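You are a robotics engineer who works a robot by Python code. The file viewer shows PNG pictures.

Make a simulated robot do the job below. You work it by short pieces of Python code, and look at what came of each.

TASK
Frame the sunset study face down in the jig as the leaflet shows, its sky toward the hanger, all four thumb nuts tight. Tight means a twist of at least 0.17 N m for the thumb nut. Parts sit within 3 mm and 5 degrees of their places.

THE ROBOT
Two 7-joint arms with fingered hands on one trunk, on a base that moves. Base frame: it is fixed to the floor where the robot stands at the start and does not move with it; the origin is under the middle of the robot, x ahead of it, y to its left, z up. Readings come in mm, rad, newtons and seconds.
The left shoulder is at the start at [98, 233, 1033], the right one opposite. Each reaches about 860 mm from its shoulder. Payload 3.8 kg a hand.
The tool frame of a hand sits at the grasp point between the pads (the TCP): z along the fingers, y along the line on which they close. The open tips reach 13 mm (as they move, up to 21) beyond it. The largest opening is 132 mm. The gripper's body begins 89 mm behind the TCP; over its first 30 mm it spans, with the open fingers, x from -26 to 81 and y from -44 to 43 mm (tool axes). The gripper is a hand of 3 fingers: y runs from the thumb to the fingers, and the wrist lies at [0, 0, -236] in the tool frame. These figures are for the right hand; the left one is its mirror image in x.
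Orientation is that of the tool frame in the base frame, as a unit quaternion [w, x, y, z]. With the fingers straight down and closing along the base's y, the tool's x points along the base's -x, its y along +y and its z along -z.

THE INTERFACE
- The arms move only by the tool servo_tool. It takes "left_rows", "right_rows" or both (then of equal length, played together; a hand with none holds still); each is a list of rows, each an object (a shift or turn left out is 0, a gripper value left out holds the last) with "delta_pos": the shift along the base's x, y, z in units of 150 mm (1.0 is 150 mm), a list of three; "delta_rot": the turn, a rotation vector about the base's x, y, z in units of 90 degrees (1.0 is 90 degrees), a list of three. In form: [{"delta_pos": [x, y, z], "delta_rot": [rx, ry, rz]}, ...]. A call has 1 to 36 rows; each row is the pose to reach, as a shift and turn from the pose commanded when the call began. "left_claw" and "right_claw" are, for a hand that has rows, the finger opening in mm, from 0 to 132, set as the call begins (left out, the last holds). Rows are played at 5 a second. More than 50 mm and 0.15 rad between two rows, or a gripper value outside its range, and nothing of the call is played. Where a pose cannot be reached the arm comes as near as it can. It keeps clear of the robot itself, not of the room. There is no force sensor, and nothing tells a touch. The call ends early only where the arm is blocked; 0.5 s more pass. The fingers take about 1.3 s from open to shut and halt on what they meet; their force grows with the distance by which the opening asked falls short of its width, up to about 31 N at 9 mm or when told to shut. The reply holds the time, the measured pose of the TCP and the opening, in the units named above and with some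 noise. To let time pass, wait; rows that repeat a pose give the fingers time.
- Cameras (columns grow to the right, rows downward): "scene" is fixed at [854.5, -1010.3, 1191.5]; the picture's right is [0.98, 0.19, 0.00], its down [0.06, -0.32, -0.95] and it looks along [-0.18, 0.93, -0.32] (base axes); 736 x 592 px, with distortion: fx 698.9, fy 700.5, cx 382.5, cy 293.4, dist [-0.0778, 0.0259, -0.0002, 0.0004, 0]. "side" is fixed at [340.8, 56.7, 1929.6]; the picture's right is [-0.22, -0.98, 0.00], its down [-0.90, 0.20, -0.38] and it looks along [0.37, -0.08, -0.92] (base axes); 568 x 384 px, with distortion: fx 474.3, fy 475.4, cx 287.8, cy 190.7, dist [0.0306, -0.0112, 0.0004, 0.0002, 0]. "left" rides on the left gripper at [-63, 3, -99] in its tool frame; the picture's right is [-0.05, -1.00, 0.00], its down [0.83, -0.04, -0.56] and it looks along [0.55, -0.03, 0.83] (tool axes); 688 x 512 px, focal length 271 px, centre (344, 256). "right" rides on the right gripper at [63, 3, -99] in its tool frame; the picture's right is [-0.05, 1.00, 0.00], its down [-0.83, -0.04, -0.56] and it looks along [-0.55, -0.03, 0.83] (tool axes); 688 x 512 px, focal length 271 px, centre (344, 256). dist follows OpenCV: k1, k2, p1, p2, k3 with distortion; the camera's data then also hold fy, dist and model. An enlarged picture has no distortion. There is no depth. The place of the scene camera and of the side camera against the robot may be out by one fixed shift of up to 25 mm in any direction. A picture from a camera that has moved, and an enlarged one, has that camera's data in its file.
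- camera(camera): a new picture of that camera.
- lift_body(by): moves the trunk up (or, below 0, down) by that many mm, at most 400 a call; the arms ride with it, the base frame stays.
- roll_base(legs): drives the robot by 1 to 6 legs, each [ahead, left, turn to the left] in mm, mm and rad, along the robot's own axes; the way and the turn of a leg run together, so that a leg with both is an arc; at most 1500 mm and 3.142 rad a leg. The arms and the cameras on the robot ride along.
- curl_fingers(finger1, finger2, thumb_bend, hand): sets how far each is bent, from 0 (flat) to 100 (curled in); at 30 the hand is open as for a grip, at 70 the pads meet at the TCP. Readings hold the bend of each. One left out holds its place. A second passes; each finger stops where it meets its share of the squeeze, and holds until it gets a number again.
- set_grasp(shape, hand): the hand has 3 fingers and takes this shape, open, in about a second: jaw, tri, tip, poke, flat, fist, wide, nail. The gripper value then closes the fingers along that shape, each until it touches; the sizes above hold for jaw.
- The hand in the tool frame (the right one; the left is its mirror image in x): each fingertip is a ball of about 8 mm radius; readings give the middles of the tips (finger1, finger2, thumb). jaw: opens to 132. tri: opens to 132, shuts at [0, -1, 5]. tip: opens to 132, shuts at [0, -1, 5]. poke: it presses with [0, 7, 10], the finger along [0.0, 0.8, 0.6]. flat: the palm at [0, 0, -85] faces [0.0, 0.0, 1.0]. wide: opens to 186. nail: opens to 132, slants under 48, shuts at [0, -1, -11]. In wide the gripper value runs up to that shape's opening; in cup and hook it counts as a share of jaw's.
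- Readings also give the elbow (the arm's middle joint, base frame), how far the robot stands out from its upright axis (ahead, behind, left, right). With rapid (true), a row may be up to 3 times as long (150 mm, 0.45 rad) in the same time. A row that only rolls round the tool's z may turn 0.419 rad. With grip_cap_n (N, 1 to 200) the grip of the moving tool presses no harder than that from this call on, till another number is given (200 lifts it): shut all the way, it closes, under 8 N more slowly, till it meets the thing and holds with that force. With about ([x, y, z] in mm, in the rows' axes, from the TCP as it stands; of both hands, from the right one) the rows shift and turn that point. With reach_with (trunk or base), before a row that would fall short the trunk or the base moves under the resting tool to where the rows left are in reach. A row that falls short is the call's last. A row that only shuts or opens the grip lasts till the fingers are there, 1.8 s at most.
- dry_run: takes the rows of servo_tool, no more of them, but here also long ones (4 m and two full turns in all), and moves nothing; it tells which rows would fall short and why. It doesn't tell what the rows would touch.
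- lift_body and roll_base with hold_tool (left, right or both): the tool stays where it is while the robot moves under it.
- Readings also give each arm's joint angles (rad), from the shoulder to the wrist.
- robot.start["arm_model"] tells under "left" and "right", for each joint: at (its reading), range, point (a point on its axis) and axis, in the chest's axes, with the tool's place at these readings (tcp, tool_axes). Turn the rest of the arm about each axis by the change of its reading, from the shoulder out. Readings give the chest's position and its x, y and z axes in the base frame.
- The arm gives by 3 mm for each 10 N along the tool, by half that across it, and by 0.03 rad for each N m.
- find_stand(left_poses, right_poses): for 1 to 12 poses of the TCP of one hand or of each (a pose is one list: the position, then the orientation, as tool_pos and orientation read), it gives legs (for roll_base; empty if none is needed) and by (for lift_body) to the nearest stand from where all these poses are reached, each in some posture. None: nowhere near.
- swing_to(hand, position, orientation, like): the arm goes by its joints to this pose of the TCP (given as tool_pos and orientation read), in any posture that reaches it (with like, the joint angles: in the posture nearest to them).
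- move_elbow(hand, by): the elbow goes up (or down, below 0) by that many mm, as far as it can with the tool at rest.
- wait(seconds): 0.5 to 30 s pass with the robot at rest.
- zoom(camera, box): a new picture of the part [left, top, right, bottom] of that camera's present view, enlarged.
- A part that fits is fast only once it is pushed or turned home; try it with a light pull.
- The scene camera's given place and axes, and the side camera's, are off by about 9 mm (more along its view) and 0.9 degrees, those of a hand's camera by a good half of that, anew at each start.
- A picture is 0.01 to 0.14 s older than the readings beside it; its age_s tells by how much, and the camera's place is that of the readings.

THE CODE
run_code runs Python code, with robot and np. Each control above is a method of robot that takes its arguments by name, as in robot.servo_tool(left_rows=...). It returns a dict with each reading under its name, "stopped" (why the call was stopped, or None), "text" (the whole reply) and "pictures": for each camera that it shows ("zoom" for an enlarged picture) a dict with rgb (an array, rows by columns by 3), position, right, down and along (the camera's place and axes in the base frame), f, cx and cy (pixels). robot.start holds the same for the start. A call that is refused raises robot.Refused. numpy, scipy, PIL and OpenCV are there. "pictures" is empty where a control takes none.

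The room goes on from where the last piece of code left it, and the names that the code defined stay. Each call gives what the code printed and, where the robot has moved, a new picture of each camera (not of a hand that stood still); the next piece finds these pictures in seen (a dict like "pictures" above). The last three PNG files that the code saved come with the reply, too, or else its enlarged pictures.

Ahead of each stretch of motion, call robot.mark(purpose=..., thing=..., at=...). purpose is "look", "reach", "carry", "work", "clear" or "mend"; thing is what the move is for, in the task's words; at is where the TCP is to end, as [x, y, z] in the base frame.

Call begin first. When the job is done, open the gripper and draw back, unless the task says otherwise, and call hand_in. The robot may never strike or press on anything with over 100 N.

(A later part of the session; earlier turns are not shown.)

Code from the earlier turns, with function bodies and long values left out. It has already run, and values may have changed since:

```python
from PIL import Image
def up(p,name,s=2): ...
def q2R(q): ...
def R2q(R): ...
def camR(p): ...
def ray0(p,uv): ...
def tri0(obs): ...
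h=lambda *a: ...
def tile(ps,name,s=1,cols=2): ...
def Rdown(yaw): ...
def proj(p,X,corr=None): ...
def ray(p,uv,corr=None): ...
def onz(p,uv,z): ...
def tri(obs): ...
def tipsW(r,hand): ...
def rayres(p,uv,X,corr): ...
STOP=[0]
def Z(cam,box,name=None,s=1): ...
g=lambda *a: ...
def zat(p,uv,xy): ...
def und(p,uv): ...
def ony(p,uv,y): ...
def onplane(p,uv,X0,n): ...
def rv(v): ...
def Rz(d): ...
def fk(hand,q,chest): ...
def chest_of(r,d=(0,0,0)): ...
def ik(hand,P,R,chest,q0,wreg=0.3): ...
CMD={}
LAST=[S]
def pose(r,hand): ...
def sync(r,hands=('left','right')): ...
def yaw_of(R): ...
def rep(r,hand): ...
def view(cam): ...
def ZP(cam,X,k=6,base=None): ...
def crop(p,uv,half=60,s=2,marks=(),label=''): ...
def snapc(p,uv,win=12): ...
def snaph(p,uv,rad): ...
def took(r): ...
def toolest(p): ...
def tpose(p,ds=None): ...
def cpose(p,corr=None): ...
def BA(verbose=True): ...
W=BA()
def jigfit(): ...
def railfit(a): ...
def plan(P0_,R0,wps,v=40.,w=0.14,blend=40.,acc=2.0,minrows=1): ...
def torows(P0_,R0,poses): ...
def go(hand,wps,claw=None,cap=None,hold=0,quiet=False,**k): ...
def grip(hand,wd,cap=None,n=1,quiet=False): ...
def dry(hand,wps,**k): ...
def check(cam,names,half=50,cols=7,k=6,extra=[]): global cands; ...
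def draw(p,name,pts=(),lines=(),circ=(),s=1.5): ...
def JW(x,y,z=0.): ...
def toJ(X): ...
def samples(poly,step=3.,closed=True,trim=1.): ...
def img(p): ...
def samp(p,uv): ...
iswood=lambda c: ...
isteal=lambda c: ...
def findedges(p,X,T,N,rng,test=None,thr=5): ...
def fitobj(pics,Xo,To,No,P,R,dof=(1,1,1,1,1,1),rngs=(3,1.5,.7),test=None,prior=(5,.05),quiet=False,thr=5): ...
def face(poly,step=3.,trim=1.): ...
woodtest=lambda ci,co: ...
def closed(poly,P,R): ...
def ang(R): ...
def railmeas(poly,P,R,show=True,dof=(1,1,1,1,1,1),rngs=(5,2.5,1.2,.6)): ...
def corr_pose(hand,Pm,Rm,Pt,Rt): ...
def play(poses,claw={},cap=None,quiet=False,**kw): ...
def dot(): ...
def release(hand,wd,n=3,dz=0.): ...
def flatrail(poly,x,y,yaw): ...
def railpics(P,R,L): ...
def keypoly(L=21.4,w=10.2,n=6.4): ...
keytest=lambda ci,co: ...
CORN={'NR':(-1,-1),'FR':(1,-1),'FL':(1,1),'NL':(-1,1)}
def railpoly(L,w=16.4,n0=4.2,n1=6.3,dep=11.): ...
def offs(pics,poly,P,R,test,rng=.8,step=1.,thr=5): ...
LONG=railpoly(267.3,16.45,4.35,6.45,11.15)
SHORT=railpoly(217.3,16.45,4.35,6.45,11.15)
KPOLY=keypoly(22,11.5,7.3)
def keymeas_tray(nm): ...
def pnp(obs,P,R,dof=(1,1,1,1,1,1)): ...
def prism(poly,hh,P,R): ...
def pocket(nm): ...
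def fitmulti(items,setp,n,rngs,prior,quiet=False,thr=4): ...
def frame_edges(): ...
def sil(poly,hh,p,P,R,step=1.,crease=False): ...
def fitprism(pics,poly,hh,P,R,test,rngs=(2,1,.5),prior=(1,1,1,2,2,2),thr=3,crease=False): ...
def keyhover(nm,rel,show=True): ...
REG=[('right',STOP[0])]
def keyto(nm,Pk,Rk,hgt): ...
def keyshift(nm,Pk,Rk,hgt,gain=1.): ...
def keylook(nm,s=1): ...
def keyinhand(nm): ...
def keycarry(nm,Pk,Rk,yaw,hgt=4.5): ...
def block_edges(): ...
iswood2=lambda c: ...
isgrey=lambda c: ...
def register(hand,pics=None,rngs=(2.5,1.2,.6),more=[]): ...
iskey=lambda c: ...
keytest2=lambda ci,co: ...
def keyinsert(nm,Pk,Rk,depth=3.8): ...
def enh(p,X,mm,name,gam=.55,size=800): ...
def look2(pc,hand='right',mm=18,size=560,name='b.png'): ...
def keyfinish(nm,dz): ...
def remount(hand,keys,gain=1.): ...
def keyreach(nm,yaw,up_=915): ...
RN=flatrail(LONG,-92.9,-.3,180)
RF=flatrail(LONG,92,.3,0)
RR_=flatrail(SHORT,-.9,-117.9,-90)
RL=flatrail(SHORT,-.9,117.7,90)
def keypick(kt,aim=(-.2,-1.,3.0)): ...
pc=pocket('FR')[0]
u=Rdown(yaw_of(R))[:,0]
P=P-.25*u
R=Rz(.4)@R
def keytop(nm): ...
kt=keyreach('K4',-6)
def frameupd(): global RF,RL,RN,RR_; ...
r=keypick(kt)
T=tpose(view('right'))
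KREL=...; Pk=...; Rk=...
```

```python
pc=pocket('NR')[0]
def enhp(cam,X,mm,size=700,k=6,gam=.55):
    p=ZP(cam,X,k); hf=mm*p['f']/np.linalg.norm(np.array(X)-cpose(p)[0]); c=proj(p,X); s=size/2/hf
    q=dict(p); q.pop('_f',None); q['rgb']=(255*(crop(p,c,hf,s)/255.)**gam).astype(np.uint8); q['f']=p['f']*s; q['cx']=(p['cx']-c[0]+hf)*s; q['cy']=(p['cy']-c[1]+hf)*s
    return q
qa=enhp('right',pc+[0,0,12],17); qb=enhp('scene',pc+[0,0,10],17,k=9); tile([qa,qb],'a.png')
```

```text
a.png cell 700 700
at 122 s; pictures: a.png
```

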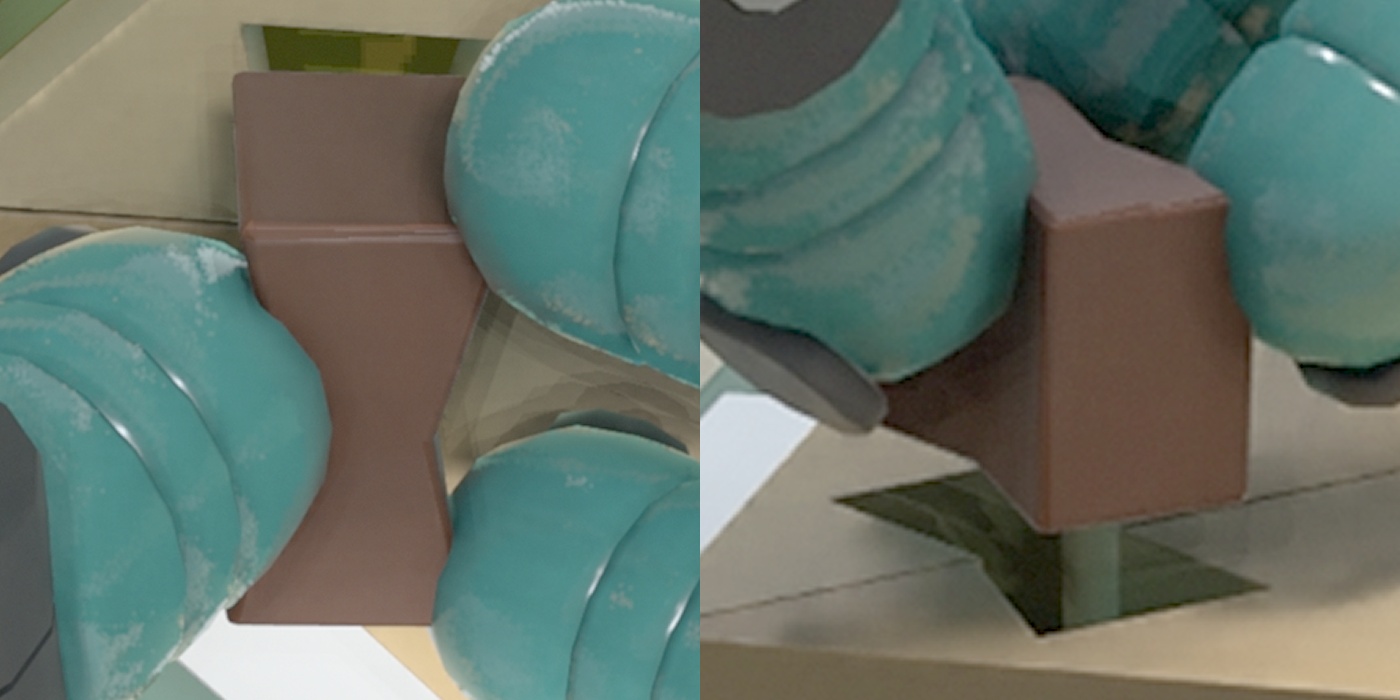

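```python
L_,w_=10.75,5.55
obs=[(qa,(233,72),(L_,w_,-15.8)),(qa,(245,231),(L_,w_,-.2)),(qa,(228,624),(-L_,w_,-.2)),(qa,(431,444),(0,-3.55,-.2)),
     (qb,(345,533),(-L_,w_,-15.8)),(qb,(547,499),(-L_,-w_,-15.8)),(qb,(349,222),(-L_,w_,-.2)),(qb,(318,73),(L_,-w_,-.2)),(qb,(405,138),(0,-3.55,-.2)),(qb,(276,453),(0,3.55,-15.8))]
Pk,Rk=pnp(obs,Pk,Rk); pc,a,_=pocket('NR'); print((Pk+Rk@[0,0,-16]-pc)@Rz(a),ang(Rk)-[a,0,0])
T=tpose(qa); KREL=((Pk-T[0])@T[1],T[1].T@Rk)
tile([draw(p,None,lines=prism(KPOLY,16,Pk,Rk),s=.7) for p in (qa,qb)],'a.png')
```

```text
pnp res [0.03 0.39 0.12 0.24 0.1  0.09 0.2  0.6  0.18 0.38]
[0.46 0.69 4.62] [1.49 1.93 1.83]
a.png cell 489 489
at 122 s; pictures: a.png
```

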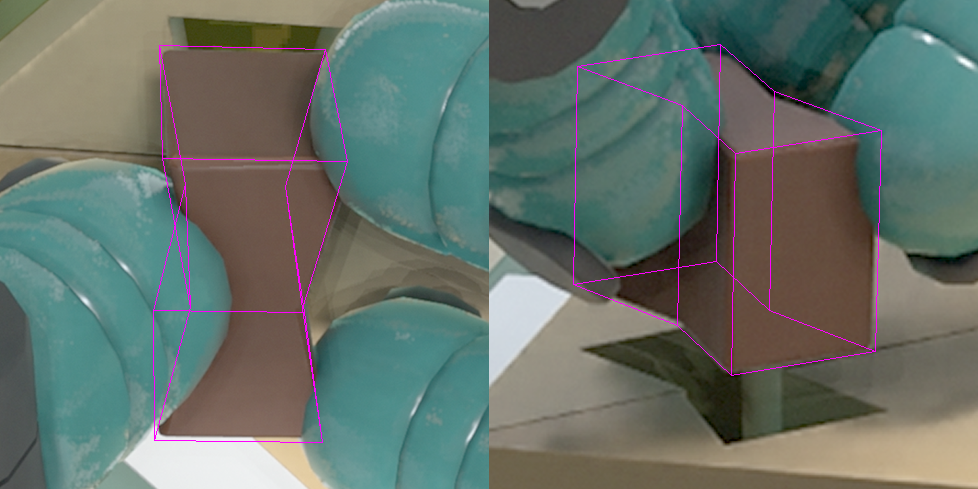

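```python
Pn,Rn=keyto('NR',Pk,Rz(.5)@Rk,1.3)
r=go('right',[(Pn,Rn,3)],acc=1)
KPOLY=keypoly(21.7,11.2,7.1)
Pk,Rk,KREL=keyhover('NR',KREL,show=False); REG.append(('right',STOP[0])); look2(pc)
```

```text
t=122.7 right P=[ 595.4 -118.   884.9] yaw=48.07 z=[0.04, 0.027, -0.999] w=6.6 stop=None err=[-0.33 -0.76  1.61] rerr=[-0.22 -0.34  0.15]
fit right:16/0.09 right:63/0.07 right:62/0.04 right:32/0.05 right:15/0.09 right:17/0.08 right:6/0.20 right:28/0.05 right:6/0.31 x [ 0.14  0.39 -0.67 -0.    0.46  0.16]
fit right:48/0.09 scene:17/0.11 x [-0.14  0.23  0.29 -0.4   1.77  0.01]
bottom vs pocket (long, across, up) [-1.2   0.49  0.93] yaw -0.2577088508786858 tilt [0.77 0.31]
b.png cell 560 560
at 123 s; pictures: scene, right, side, b.png
```

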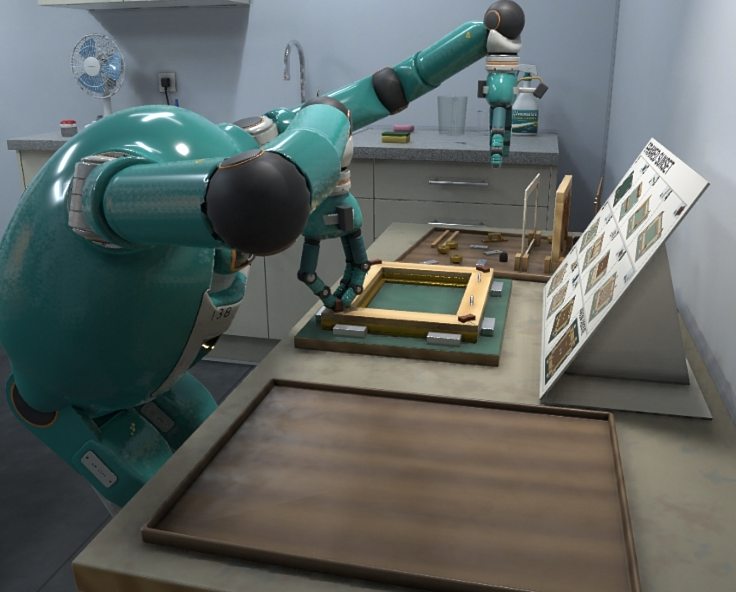

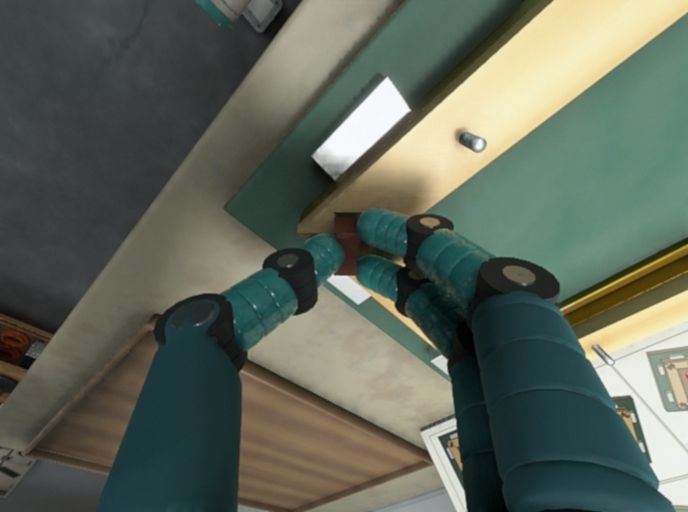

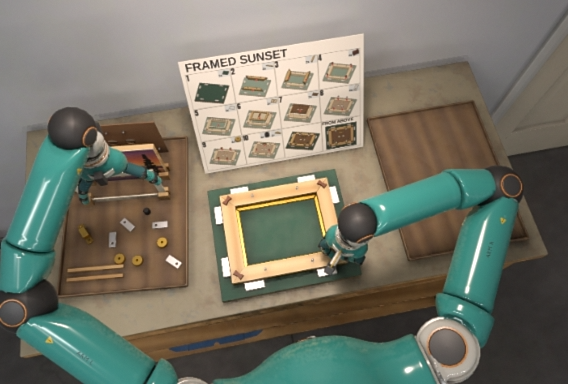

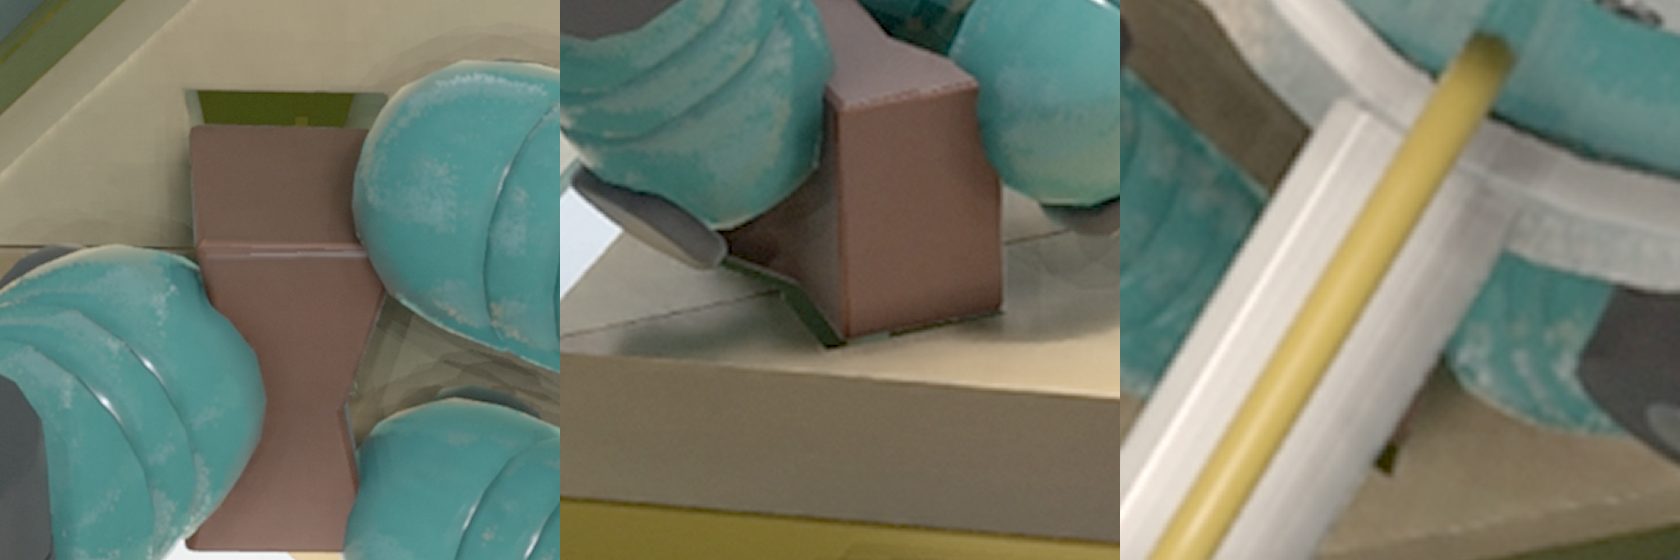

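```python
P,R=CMD['right']; P=P+Rz(a)@np.array([1.2,-.25,0])
r=play({'right':[(P-[0,0,d],R) for d in (0,0,.6,1.6,2.6,3.6)]}); look2(pc,size=400)
```

```text
t=124.1 right P=[ 595.4 -116.9  881.2] yaw=48.07 z=[0.039, 0.028, -0.999] w=6.7 stop=None err=[ 0.31 -0.7   1.51] rerr=[-0.18 -0.23  0.15]
b.png cell 400 400
at 124 s; pictures: scene, side, b.png
```

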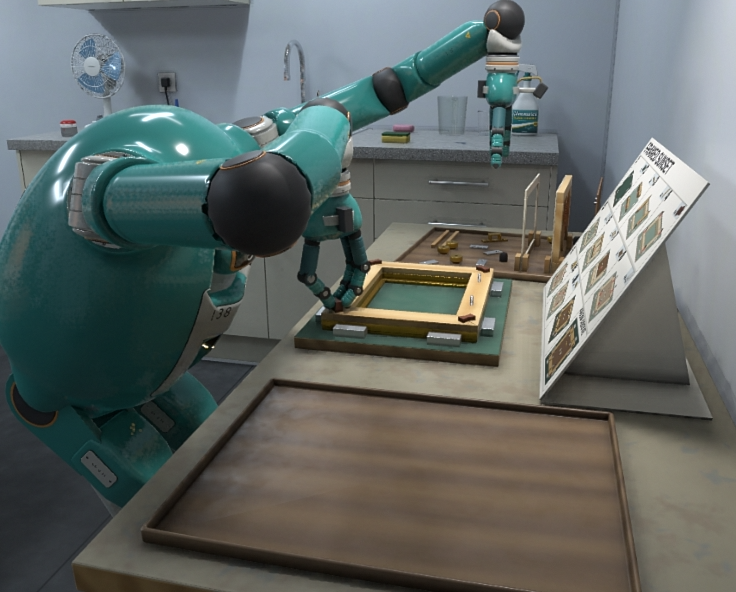

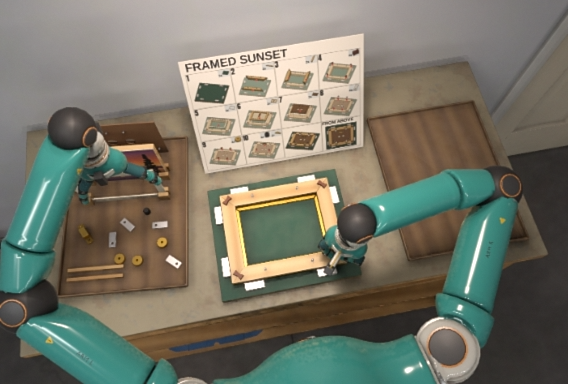

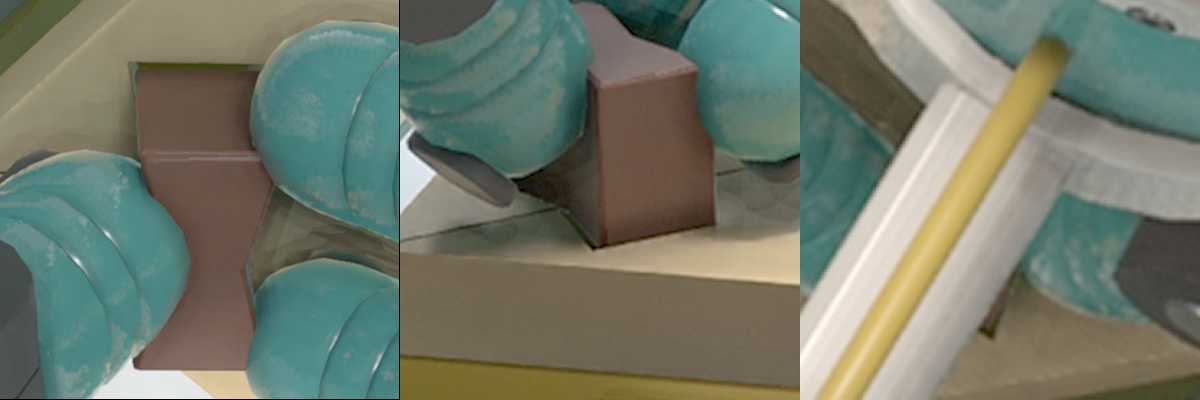

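```python
robot.mark(purpose='mend',thing='butterfly key',at=[595,-117,879])
P,R=CMD['right']; Rf_=Rdown(yaw_of(R)); u=Rf_[:,0]; v=Rf_[:,1]
ps=[(P+[0,0,1.6],R),(P+.3*u-.3*v+[0,0,1.6],R),(P+.6*u-.6*v+[0,0,1.4],R),(P+.5*u-.6*v+[0,0,.7],R),(P+.4*u-.4*v+[0,0,0],R)]
r=play({'right':ps}); look2(pc,size=400)
```

```text
t=125.1 right P=[ 594.  -116.6  879.5] yaw=48.07 z=[0.039, 0.028, -0.999] w=6.7 stop=None err=[-0.53 -0.37 -0.19] rerr=[-0.18 -0.23  0.15]
b.png cell 400 400
at 125 s; pictures: scene, side, b.png
```

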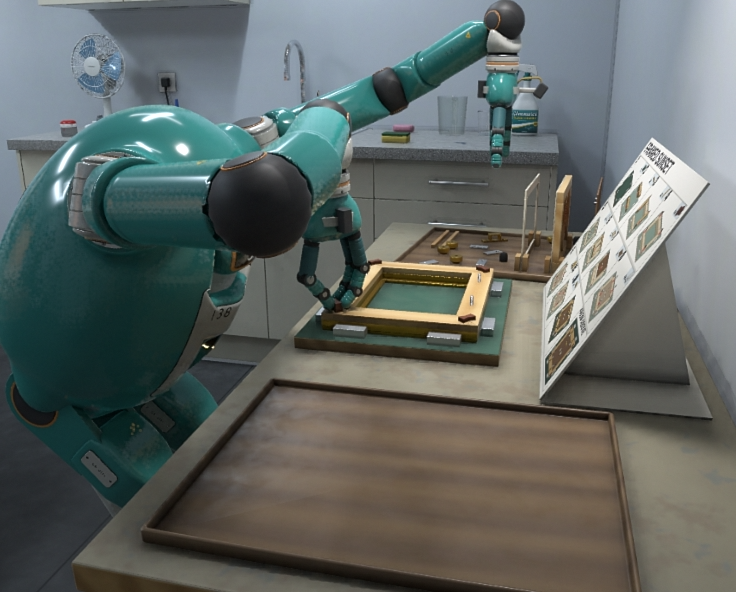

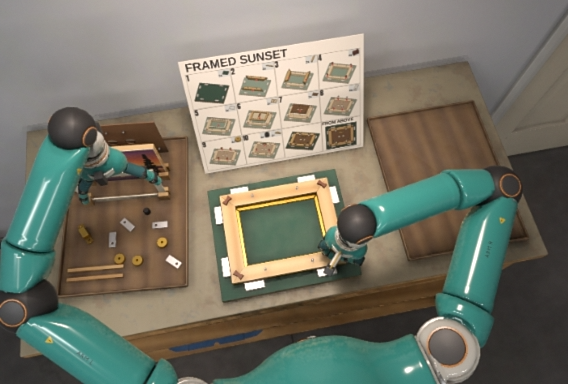

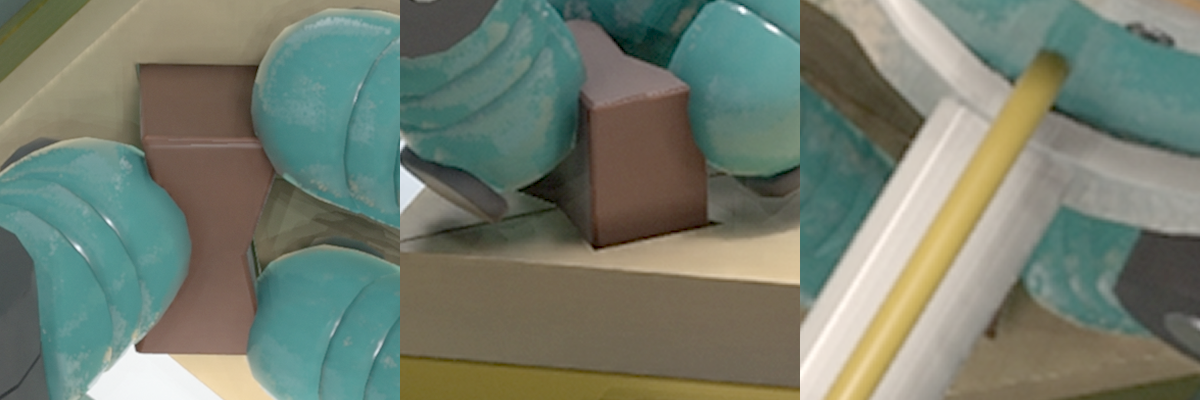

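```python
P,R=CMD['right']; play({'right':[(P-[0,0,.8],R)]},quiet=True)
robot.mark(purpose='clear',thing='butterfly key',at=[600,-330,960])
r=release('right',18); keytop('NR')
for n in ('spR','spL','cvRf','cvLf','cvRb','cvLb','bdR','bdL'): print(n,W[n])
e=W['spL']-W['spR']; e[2]=0; print(np.linalg.norm(e)); e/=np.linalg.norm(e); nS=np.cross(e,[0,0,1.])
SPC=(W['spL']+W['spR'])/2+1.5*nS; SPC[2]=900.8
RH=np.stack([[0,0,-1.],e,nS],axis=1); print(SPC,nS,np.linalg.det(RH))
P,R=CMD['left']; pre=SPC-28*nS
wpsL=[(pre-70*nS+[0,0,60],rv([0,np.radians(25),0])@RH),(pre-40*nS,RH),(pre,RH,20)]
dry('left',wpsL,blend=40)
q=np.array(LAST[0]['left_joint angles']); ch=chest_of(LAST[0])
for Pp,Rp in plan(P,R,wpsL,blend=40):
    q,er=ik('left',Pp,Rp,ch,q,wreg=3); print(q,round(er,1),fk('left',q,ch)[2][3])
```

```text
open 16.8
NR top [ 0.55 -1.47  6.46] [-1.77 -0.67 -1.71]
spR [848.7  258.32 975.8 ]
spL [875.22 456.46 975.79]
cvRf [902.9  251.45 975.81]
cvLf [928.48 449.1  975.8 ]
cvRb [916.58 249.67 975.79]
cvLb [942.44 447.8  975.8 ]
bdR [973.   241.75 975.9 ]
bdL [998.89 439.26 975.89]
199.90709152186045
[863.45 357.19 900.8 ] [ 0.99 -0.13  0.  ] 0.9999999999999998
15 left hand would fall short: row 11, 12, 13, 14, 15 (row 11: joint 1, 3, 5 at its end (1 is at the shoulder); short by 7.0 mm and 0.052 rad; another posture of the arm reaches the last pose; with reach_with the robot looks for a place from which the rows are in reach)
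left fingertips at the last pose, as now bent (base frame): [[850.0, 433.0, 913.0], [850.0, 433.0, 889.0], [829.0, 286.0, 900.0]]
[ 2.2   1.38 -1.1   1.46 -1.35  1.97 -0.92] 0.0 [ 557.03  460.29 1133.04]
[ 2.17  1.47 -1.08  1.59 -1.37  1.86 -0.9 ] 0.0 [ 535.62  479.92 1129.18]
[ 2.11  1.59 -1.06  1.76 -1.39  1.7  -0.88] 0.0 [ 503.51  502.8  1125.46]
[ 2.06  1.72 -1.05  1.91 -1.43  1.53 -0.87] 0.0 [ 467.3   521.3  1124.14]
[ 2.01  1.85 -1.07  2.05 -1.48  1.32 -0.85] 0.0 [ 428.04  534.39 1125.53]
[ 1.97  1.98 -1.12  2.18 -1.57  1.1  -0.82] 0.0 [ 388.44  541.44 1128.77]
[ 1.93  2.1  -1.19  2.29 -1.71  0.88 -0.76] 0.0 [ 352.37  543.09 1132.39]
[ 1.91  2.18 -1.31  2.37 -1.96  0.66 -0.61] 0.1 [ 325.31  541.85 1134.16]
[ 1.98  2.23 -1.53  2.43 -2.39  0.52 -0.34] 0.1 [ 310.67  543.23 1125.64]
[ 2.34  2.25 -2.02  2.45 -2.86  0.5  -0.11] 0.3 [ 304.09  550.87 1086.94]
[ 2.93  2.48 -2.57  2.39 -2.86  0.48 -0.47] 8.4 [286.39 543.8  983.38]
[ 2.9   2.52 -2.57  2.33 -2.86  0.32 -0.53] 38.6 [275.11 540.31 977.21]
[ 2.9   2.44 -2.57  2.27 -2.86  0.28 -0.48] 58.6 [292.07 547.28 996.54]
[ 2.9   2.35 -2.57  2.24 -2.86  0.28 -0.42] 64.6 [ 310.12  552.12 1015.65]
[ 2.9   2.33 -2.57  2.23 -2.86  0.29 -0.39] 66.5 [ 316.37  553.29 1022.33]
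at 127 s; pictures: scene, right, side, 643_zoom.png, 645_zoom.png
```

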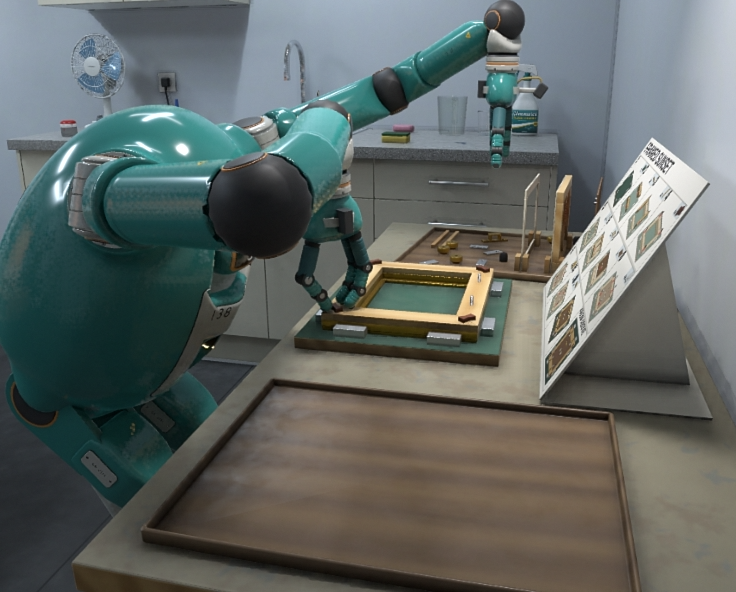

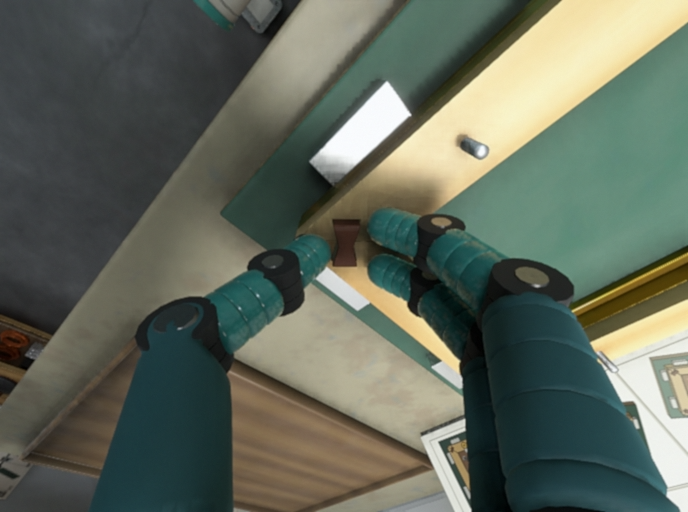

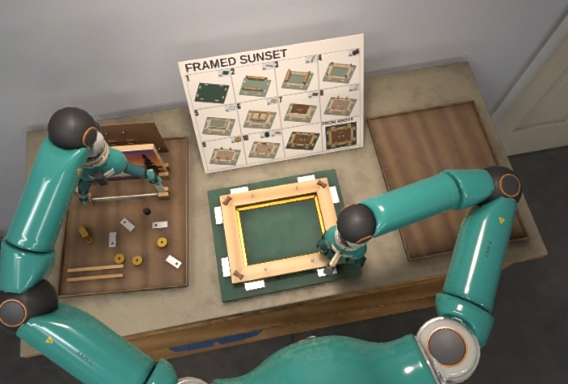

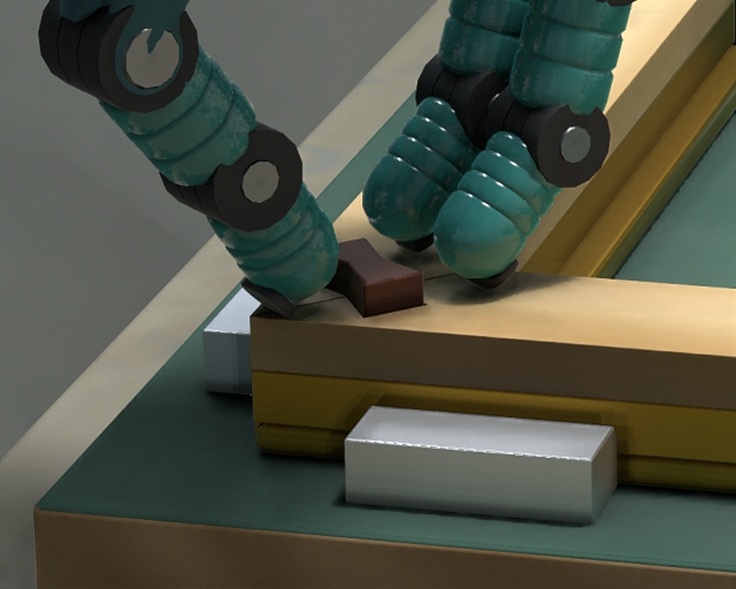

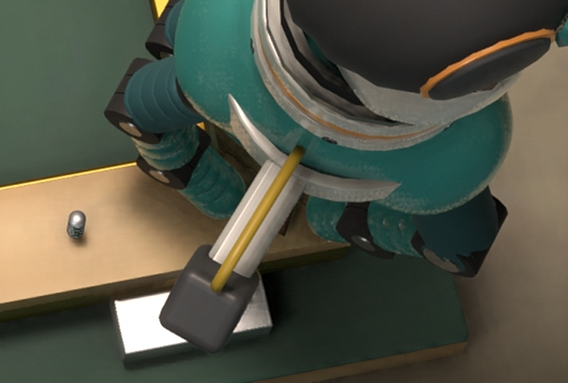

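```python
def sim(hand,wps,q=None,start=None,every=3,ch=None,**k):
    q=np.array(LAST[0][hand+'_joint angles']) if q is None else q; ch=ch or chest_of(LAST[0]); ps=plan(*(start or CMD[hand]),wps,**k)
    for i,(Pp,Rp) in enumerate(ps):
        q,er=ik(hand,Pp,Rp,ch,q,wreg=3)
        if i%every==0 or i==len(ps)-1: print(i,q,round(er,1),fk(hand,q,ch)[2][3])
    return q
for pitch in (10,15,20,25):
    RP=rv(e*np.radians(pitch))@RH; zt=RP[:,2]
    wpsL=[(SPC-75*nS+[0,0,50],rv(e*np.radians(pitch+20))@RH),(SPC-35*zt,RP),(SPC,RP,15)]
    print(pitch,zt); dry('left',wpsL,blend=30); sim('left',wpsL,every=100,blend=30)
dot()
```

```text
10 [ 0.98 -0.13 -0.17]
14 left hand would fall short: row 10, 11, 12, 13, 14 (row 10: joint 5 at its end (1 is at the shoulder); short by 9.0 mm and 0.052 rad; another posture of the arm reaches the last pose; with reach_with the robot looks for a place from which the rows are in reach)
left fingertips at the last pose, as now bent (base frame): [[880.0, 429.0, 911.0], [876.0, 430.0, 888.0], [857.0, 282.0, 899.0]]
0 [ 2.2   1.38 -1.11  1.46 -1.35  1.97 -0.92] 0.0 [ 557.41  460.   1132.89]
13 [ 2.85  2.01 -2.57  2.15 -2.86  0.4  -0.12] 49.4 [ 385.73  549.05 1094.39]
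15 [ 0.96 -0.13 -0.26]
14 left hand would fall short: row 11, 12, 13, 14 (row 11: joint 5 at its end (1 is at the shoulder); short by 23.0 mm and 0.105 rad; another posture of the arm reaches the last pose; with reach_with the robot looks for a place from which the rows are in reach)
left fingertips at the last pose, as now bent (base frame): [[881.0, 429.0, 911.0], [874.0, 430.0, 888.0], [857.0, 282.0, 899.0]]
0 [ 2.2   1.38 -1.11  1.46 -1.35  1.97 -0.92] 0.0 [ 557.65  459.78 1132.88]
13 [ 2.84  1.95 -2.57  2.15 -2.86  0.44 -0.06] 35.0 [ 399.34  544.84 1106.63]
20 [ 0.93 -0.12 -0.34]
13 left hand would fall short: row 10, 11, 12, 13 (row 10: joint 5 at its end (1 is at the shoulder); short by 11.0 mm and 0.052 rad; another posture of the arm reaches the last pose; with reach_with the robot looks for a place from which the rows are in reach)
left fingertips at the last pose, as now bent (base frame): [[881.0, 429.0, 910.0], [873.0, 430.0, 887.0], [857.0, 282.0, 899.0]]
0 [ 2.2   1.38 -1.11  1.46 -1.35  1.97 -0.92] 0.0 [ 557.35  460.13 1132.72]
12 [ 0.56  1.74 -0.2   2.14 -2.86  0.57 -0.11] 0.0 [ 405.82  554.65 1051.18]
25 [ 0.9  -0.12 -0.42]
13 every row is in reach
left fingertips at the last pose, as now bent (base frame): [[882.0, 429.0, 909.0], [872.0, 430.0, 887.0], [856.0, 282.0, 898.0]]
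0 [ 2.2   1.38 -1.11  1.46 -1.35  1.97 -0.92] 0.0 [ 557.59  459.91 1132.69]
12 [ 1.74  1.88 -1.46  2.17 -2.82  0.52 -0.02] 0.0 [ 418.62  542.44 1104.58]
at 127 s; pictures: scene, side, dot.png
```

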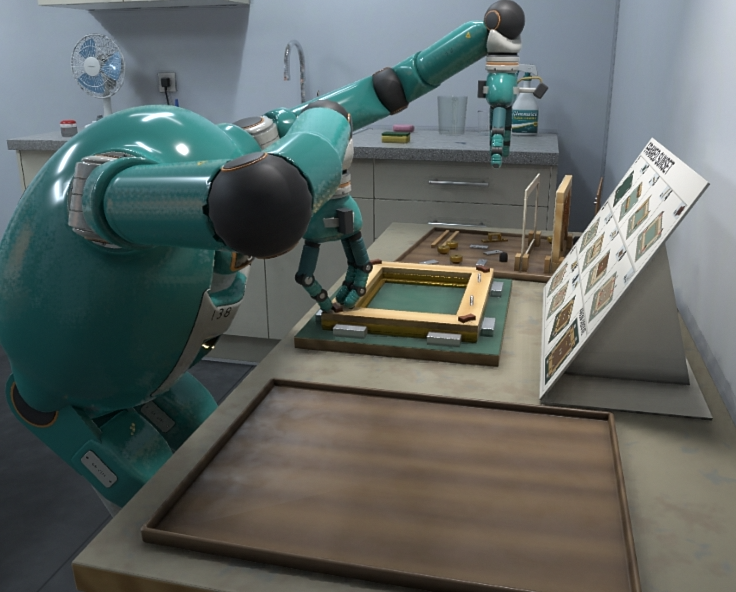

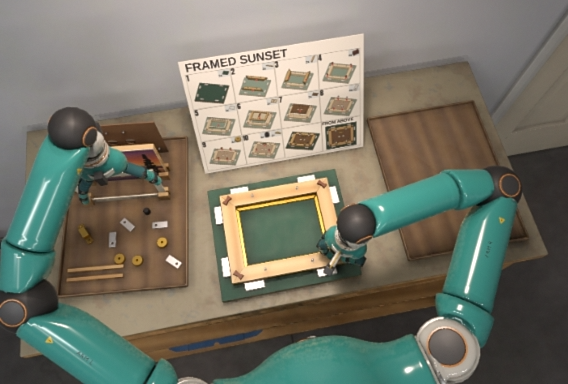

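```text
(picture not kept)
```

```python
robot.mark(purpose='reach',thing='spacer',at=[float(a) for a in SPC])
r=took(robot.set_grasp(shape='wide',hand='left')); print(r['left_fingertips'],r['left_grip_width'])
RP=rv(e*np.radians(26))@RH; zt=RP[:,2]
wpsL=[(SPC-75*nS+[0,0,55],rv(e*np.radians(46))@RH),(SPC-26*nS,RP,20)]
P,R=CMD['right']; wpsR=[([P[0],P[1],930],None,25),([610,-300,945],Rdown(90))]
dry('left',wpsL,blend=30)
r=play({'left':plan(*CMD['left'],wpsL,blend=30),'right':plan(P,R,wpsR,blend=25)},{'left':120})
print(r['left_fingertips'],r['left_joint angles'],r['left_elbow'])
```

```text
[[-12.2, 102.1, -12.2], [11.7, 102.3, -12.1], [-0.2, -101.8, -14.8]] 186.1
11 every row is in reach
left fingertips at the last pose, as now bent (base frame): [[845.0, 462.0, 917.0], [835.0, 463.0, 895.0], [810.0, 261.0, 907.0]]
t=130.6 left P=[836.5 359.7 901.9] yaw=82.49 z=[0.889, -0.117, -0.442] w=119.2 stop=None err=[-1.18 -0.94  1.1 ] rerr=[0.11 0.21 0.11]
t=130.6 right P=[ 611.  -300.6  946.4] yaw=90.23 z=[0.006, 0.0, -1.0] w=16.8 stop=None err=[ 1.  -0.6  1.4] rerr=[-0.   -0.34  0.23]
[[-11.7, 67.8, 5.1], [12.8, 67.9, 5.5], [-0.8, -70.3, 3.7]] [1.695, 1.962, -1.412, 2.255, -2.794, 0.527, -0.031] [393.2, 544.1, 1115.4]
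at 131 s; pictures: scene, right, left, side
```

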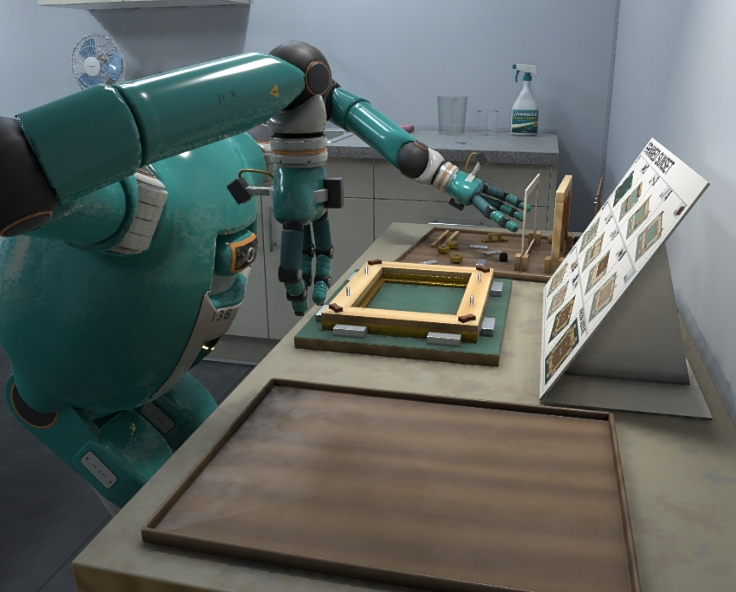

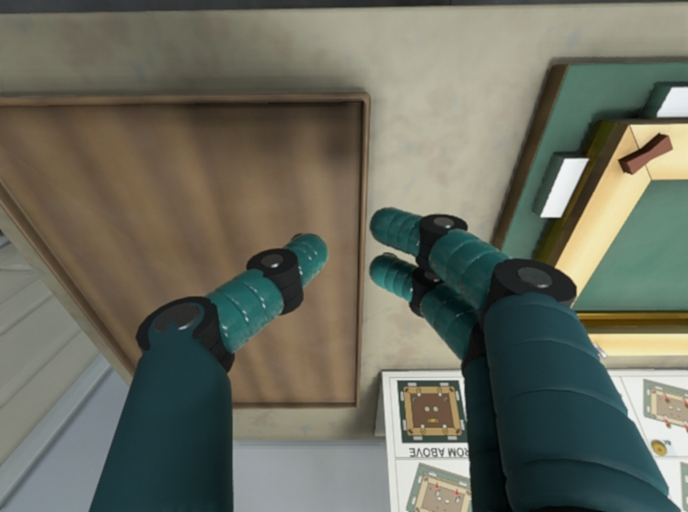

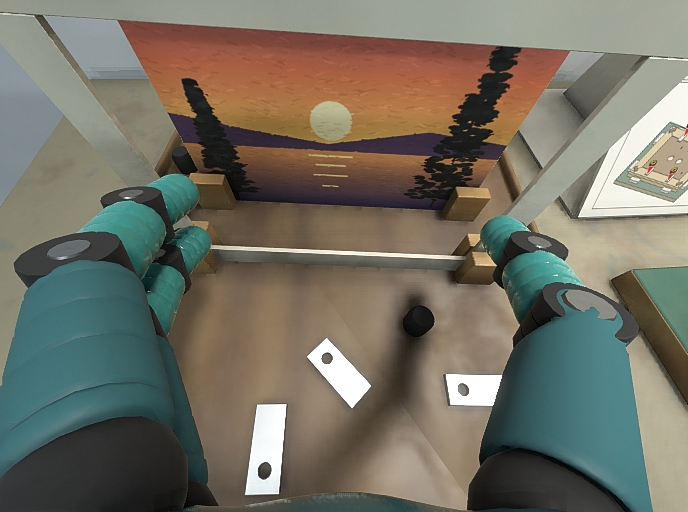

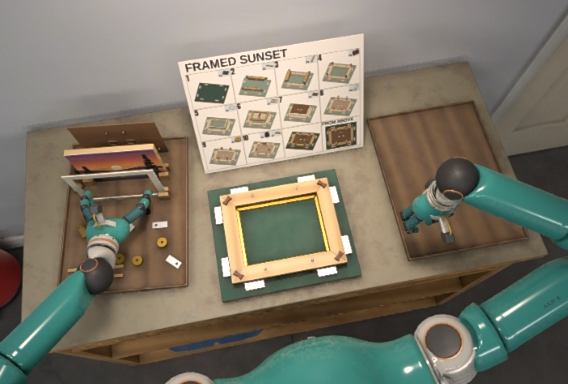

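```python
def rect(a,b): return np.array([[a,-b,0],[a,b,0],[-a,b,0],[-a,-b,0]],float)
SPO=rect(75,100); SPI=rect(60,85)
RS0=np.stack([[0,0,1.],e,-nS],axis=1); print(np.linalg.det(RS0))   # x up, z toward the robot (face that ends up on top)
PS0=SPC-1.5*nS
pl=view('left'); p=ZP('side',SPC-20*nS,4.6)
tile([draw(p,None,lines=[closed(SPO,PS0,RS0),closed(SPI,PS0,RS0)],s=1.6),draw(pl,None,lines=[closed(SPI,PS0,RS0)],s=1.2)],'a.png')
frameupd()
for nm in CORN: keytop(nm)
```

```text
0.9999999999999998
a.png cell 908 614
fit scene:246/0.04 side:165/0.09 side:171/0.09
rail in jig [-92.75  -0.22 864.85] yaw-JY, tilts [179.96   0.     0.  ]
fit scene:277/0.08 side:147/0.08 side:151/0.04
rail in jig [ 92.06   0.38 864.85] yaw-JY, tilts [-0.15  0.    0.  ]
fit scene:134/0.05 scene:131/0.04 side:110/0.03 side:113/0.03
rail in jig [  -0.47 -117.97  864.85] yaw-JY, tilts [-89.9   0.    0. ]
fit scene:131/0.05 scene:129/0.04 side:132/0.03 side:132/0.04
rail in jig [ -0.29 117.55 864.85] yaw-JY, tilts [90.  0.  0.]
NR top [0.1  0.06 5.83] [ 0.47  0.61 -0.34]
FR top [ 0.26 -0.43  5.72] [ 0.09  0.89 -1.65]
FL top [0.4  0.01 5.73] [ 1.95 -0.94 -1.94]
NL top [-0.01  0.15  5.9 ] [ 0.97  1.25 -1.29]
at 131 s; pictures: a.png
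```

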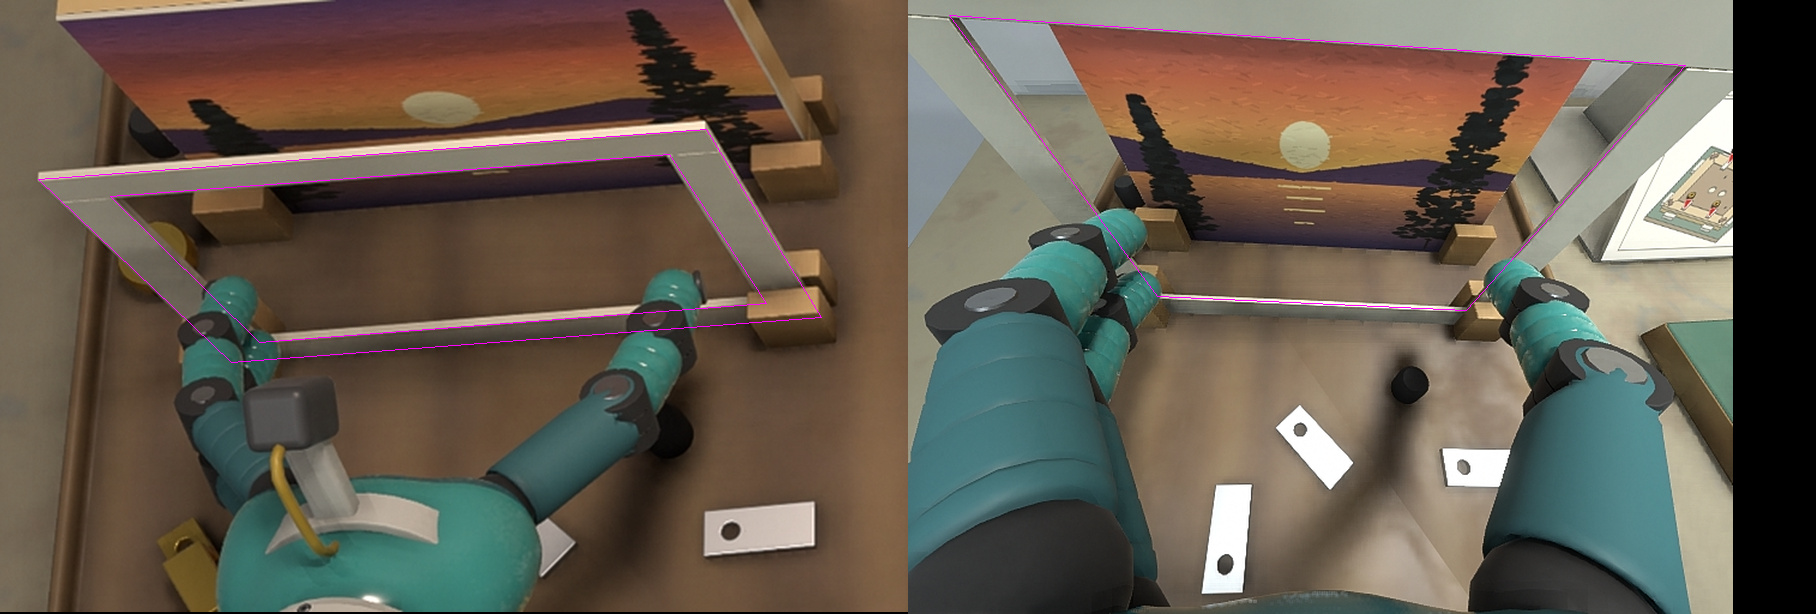

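```python
r=go('left',[(SPC+2.5*nS+2.2*e+[0,0,.7],RP,10)],acc=1)
r=grip('left',142,n=3)
p=ZP('side',SPC-20*nS,4.6); pb=ZP('scene',SPC-20*nS,6)
tile([draw(p,None,lines=[closed(SPO,PS0,RS0)],s=1.6),draw(pb,None,lines=[closed(SPO,PS0,RS0)],s=1.04)],'a.png')
```

```text
t=131.9 left P=[864.5 358.6 900.8] yaw=82.49 z=[0.889, -0.117, -0.442] w=119.2 stop=None err=[-1.72 -0.44 -0.7 ] rerr=[0.11 0.21 0.11]
t=135.8 left P=[865.  358.9 900.5] yaw=82.27 z=[0.89, -0.121, -0.44] w=136.7 stop=None err=[-1.22 -0.14 -1.  ] rerr=[-0.03  0.13 -0.1 ]
  tips [[-12.5, 79.5, 2.2], [11.8, 79.0, 2.9], [0.3, -72.8, 3.9]] [25.0, 26.0, 31.0]
a.png cell 908 612
at 136 s; pictures: scene, left, side, a.png
```

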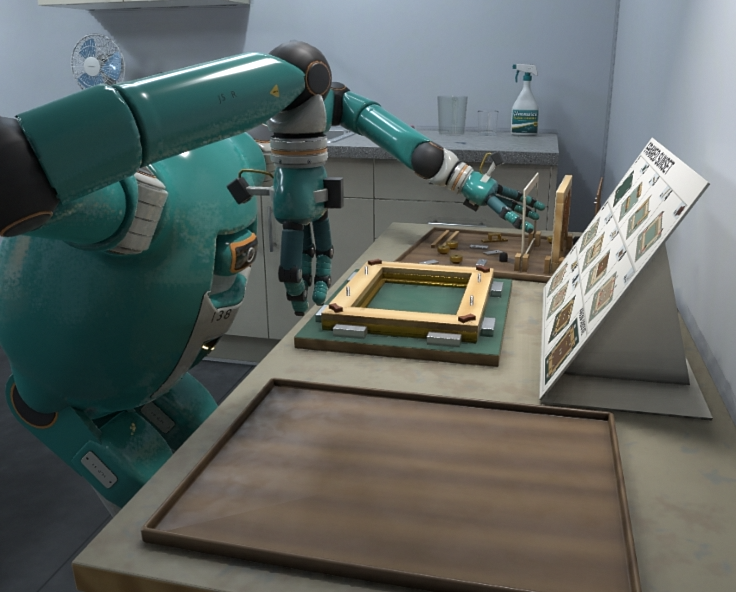

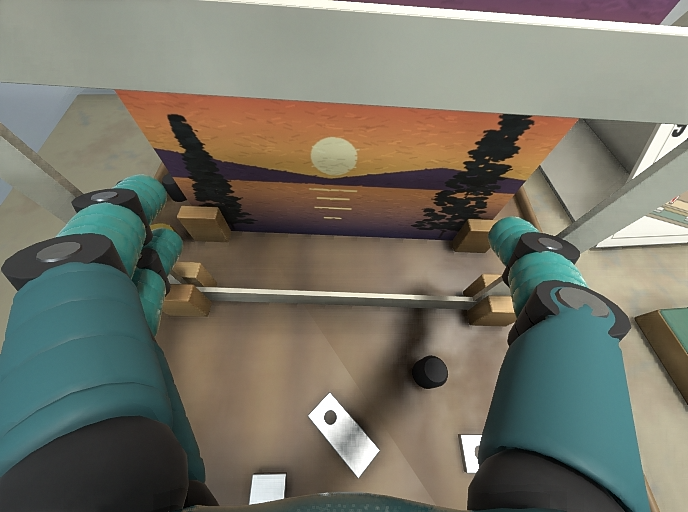

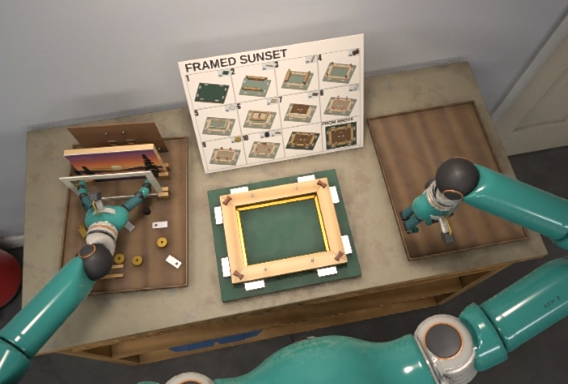

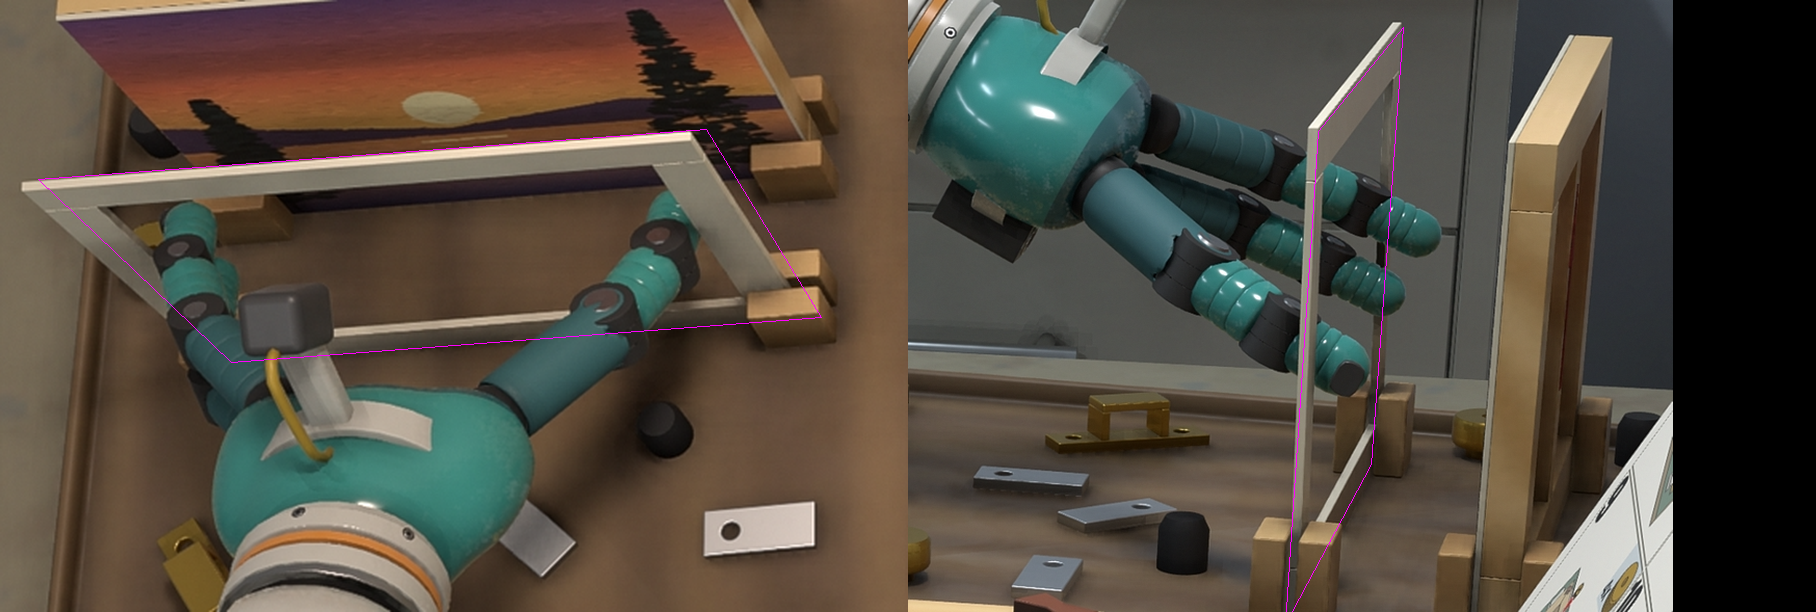

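```python
P,R=CMD['left']; robot.mark(purpose='carry',thing='spacer',at=[691,-2,858])
r=go('left',[(P+[0,0,42],R,10)],acc=1); print(r['left_fingertips'])
iswhite=lambda c:(c.max()-c.min()<0.25*c.max())and c.max()>95
def spacer_edges():
    a=face(SPO,3.); b=face(SPI,3.); return np.vstack([a[0],b[0]]),np.vstack([a[1],b[1]]),np.vstack([a[2],-b[2]])
PS=PS0+[0,0,42]+4*e-1*nS
p=ZP('side',PS,4); pb=ZP('scene',PS,5)
tile([draw(p,None,lines=[closed(SPO,PS,RS0)],s=1.3),draw(pb,None,lines=[closed(SPO,PS,RS0)],s=.85)],'a.png')
```

```text
t=137.4 left P=[864.8 358.6 943.2] yaw=82.65 z=[0.891, -0.114, -0.44] w=135.1 stop=None err=[-1.42 -0.44 -0.3 ] rerr=[0.14 0.11 0.27]
[[-12.5, 79.5, 2.2], [12.4, 78.9, 3.2], [0.3, -72.8, 3.9]]
a.png cell 738 500
at 138 s; pictures: scene, left, side, a.png
```

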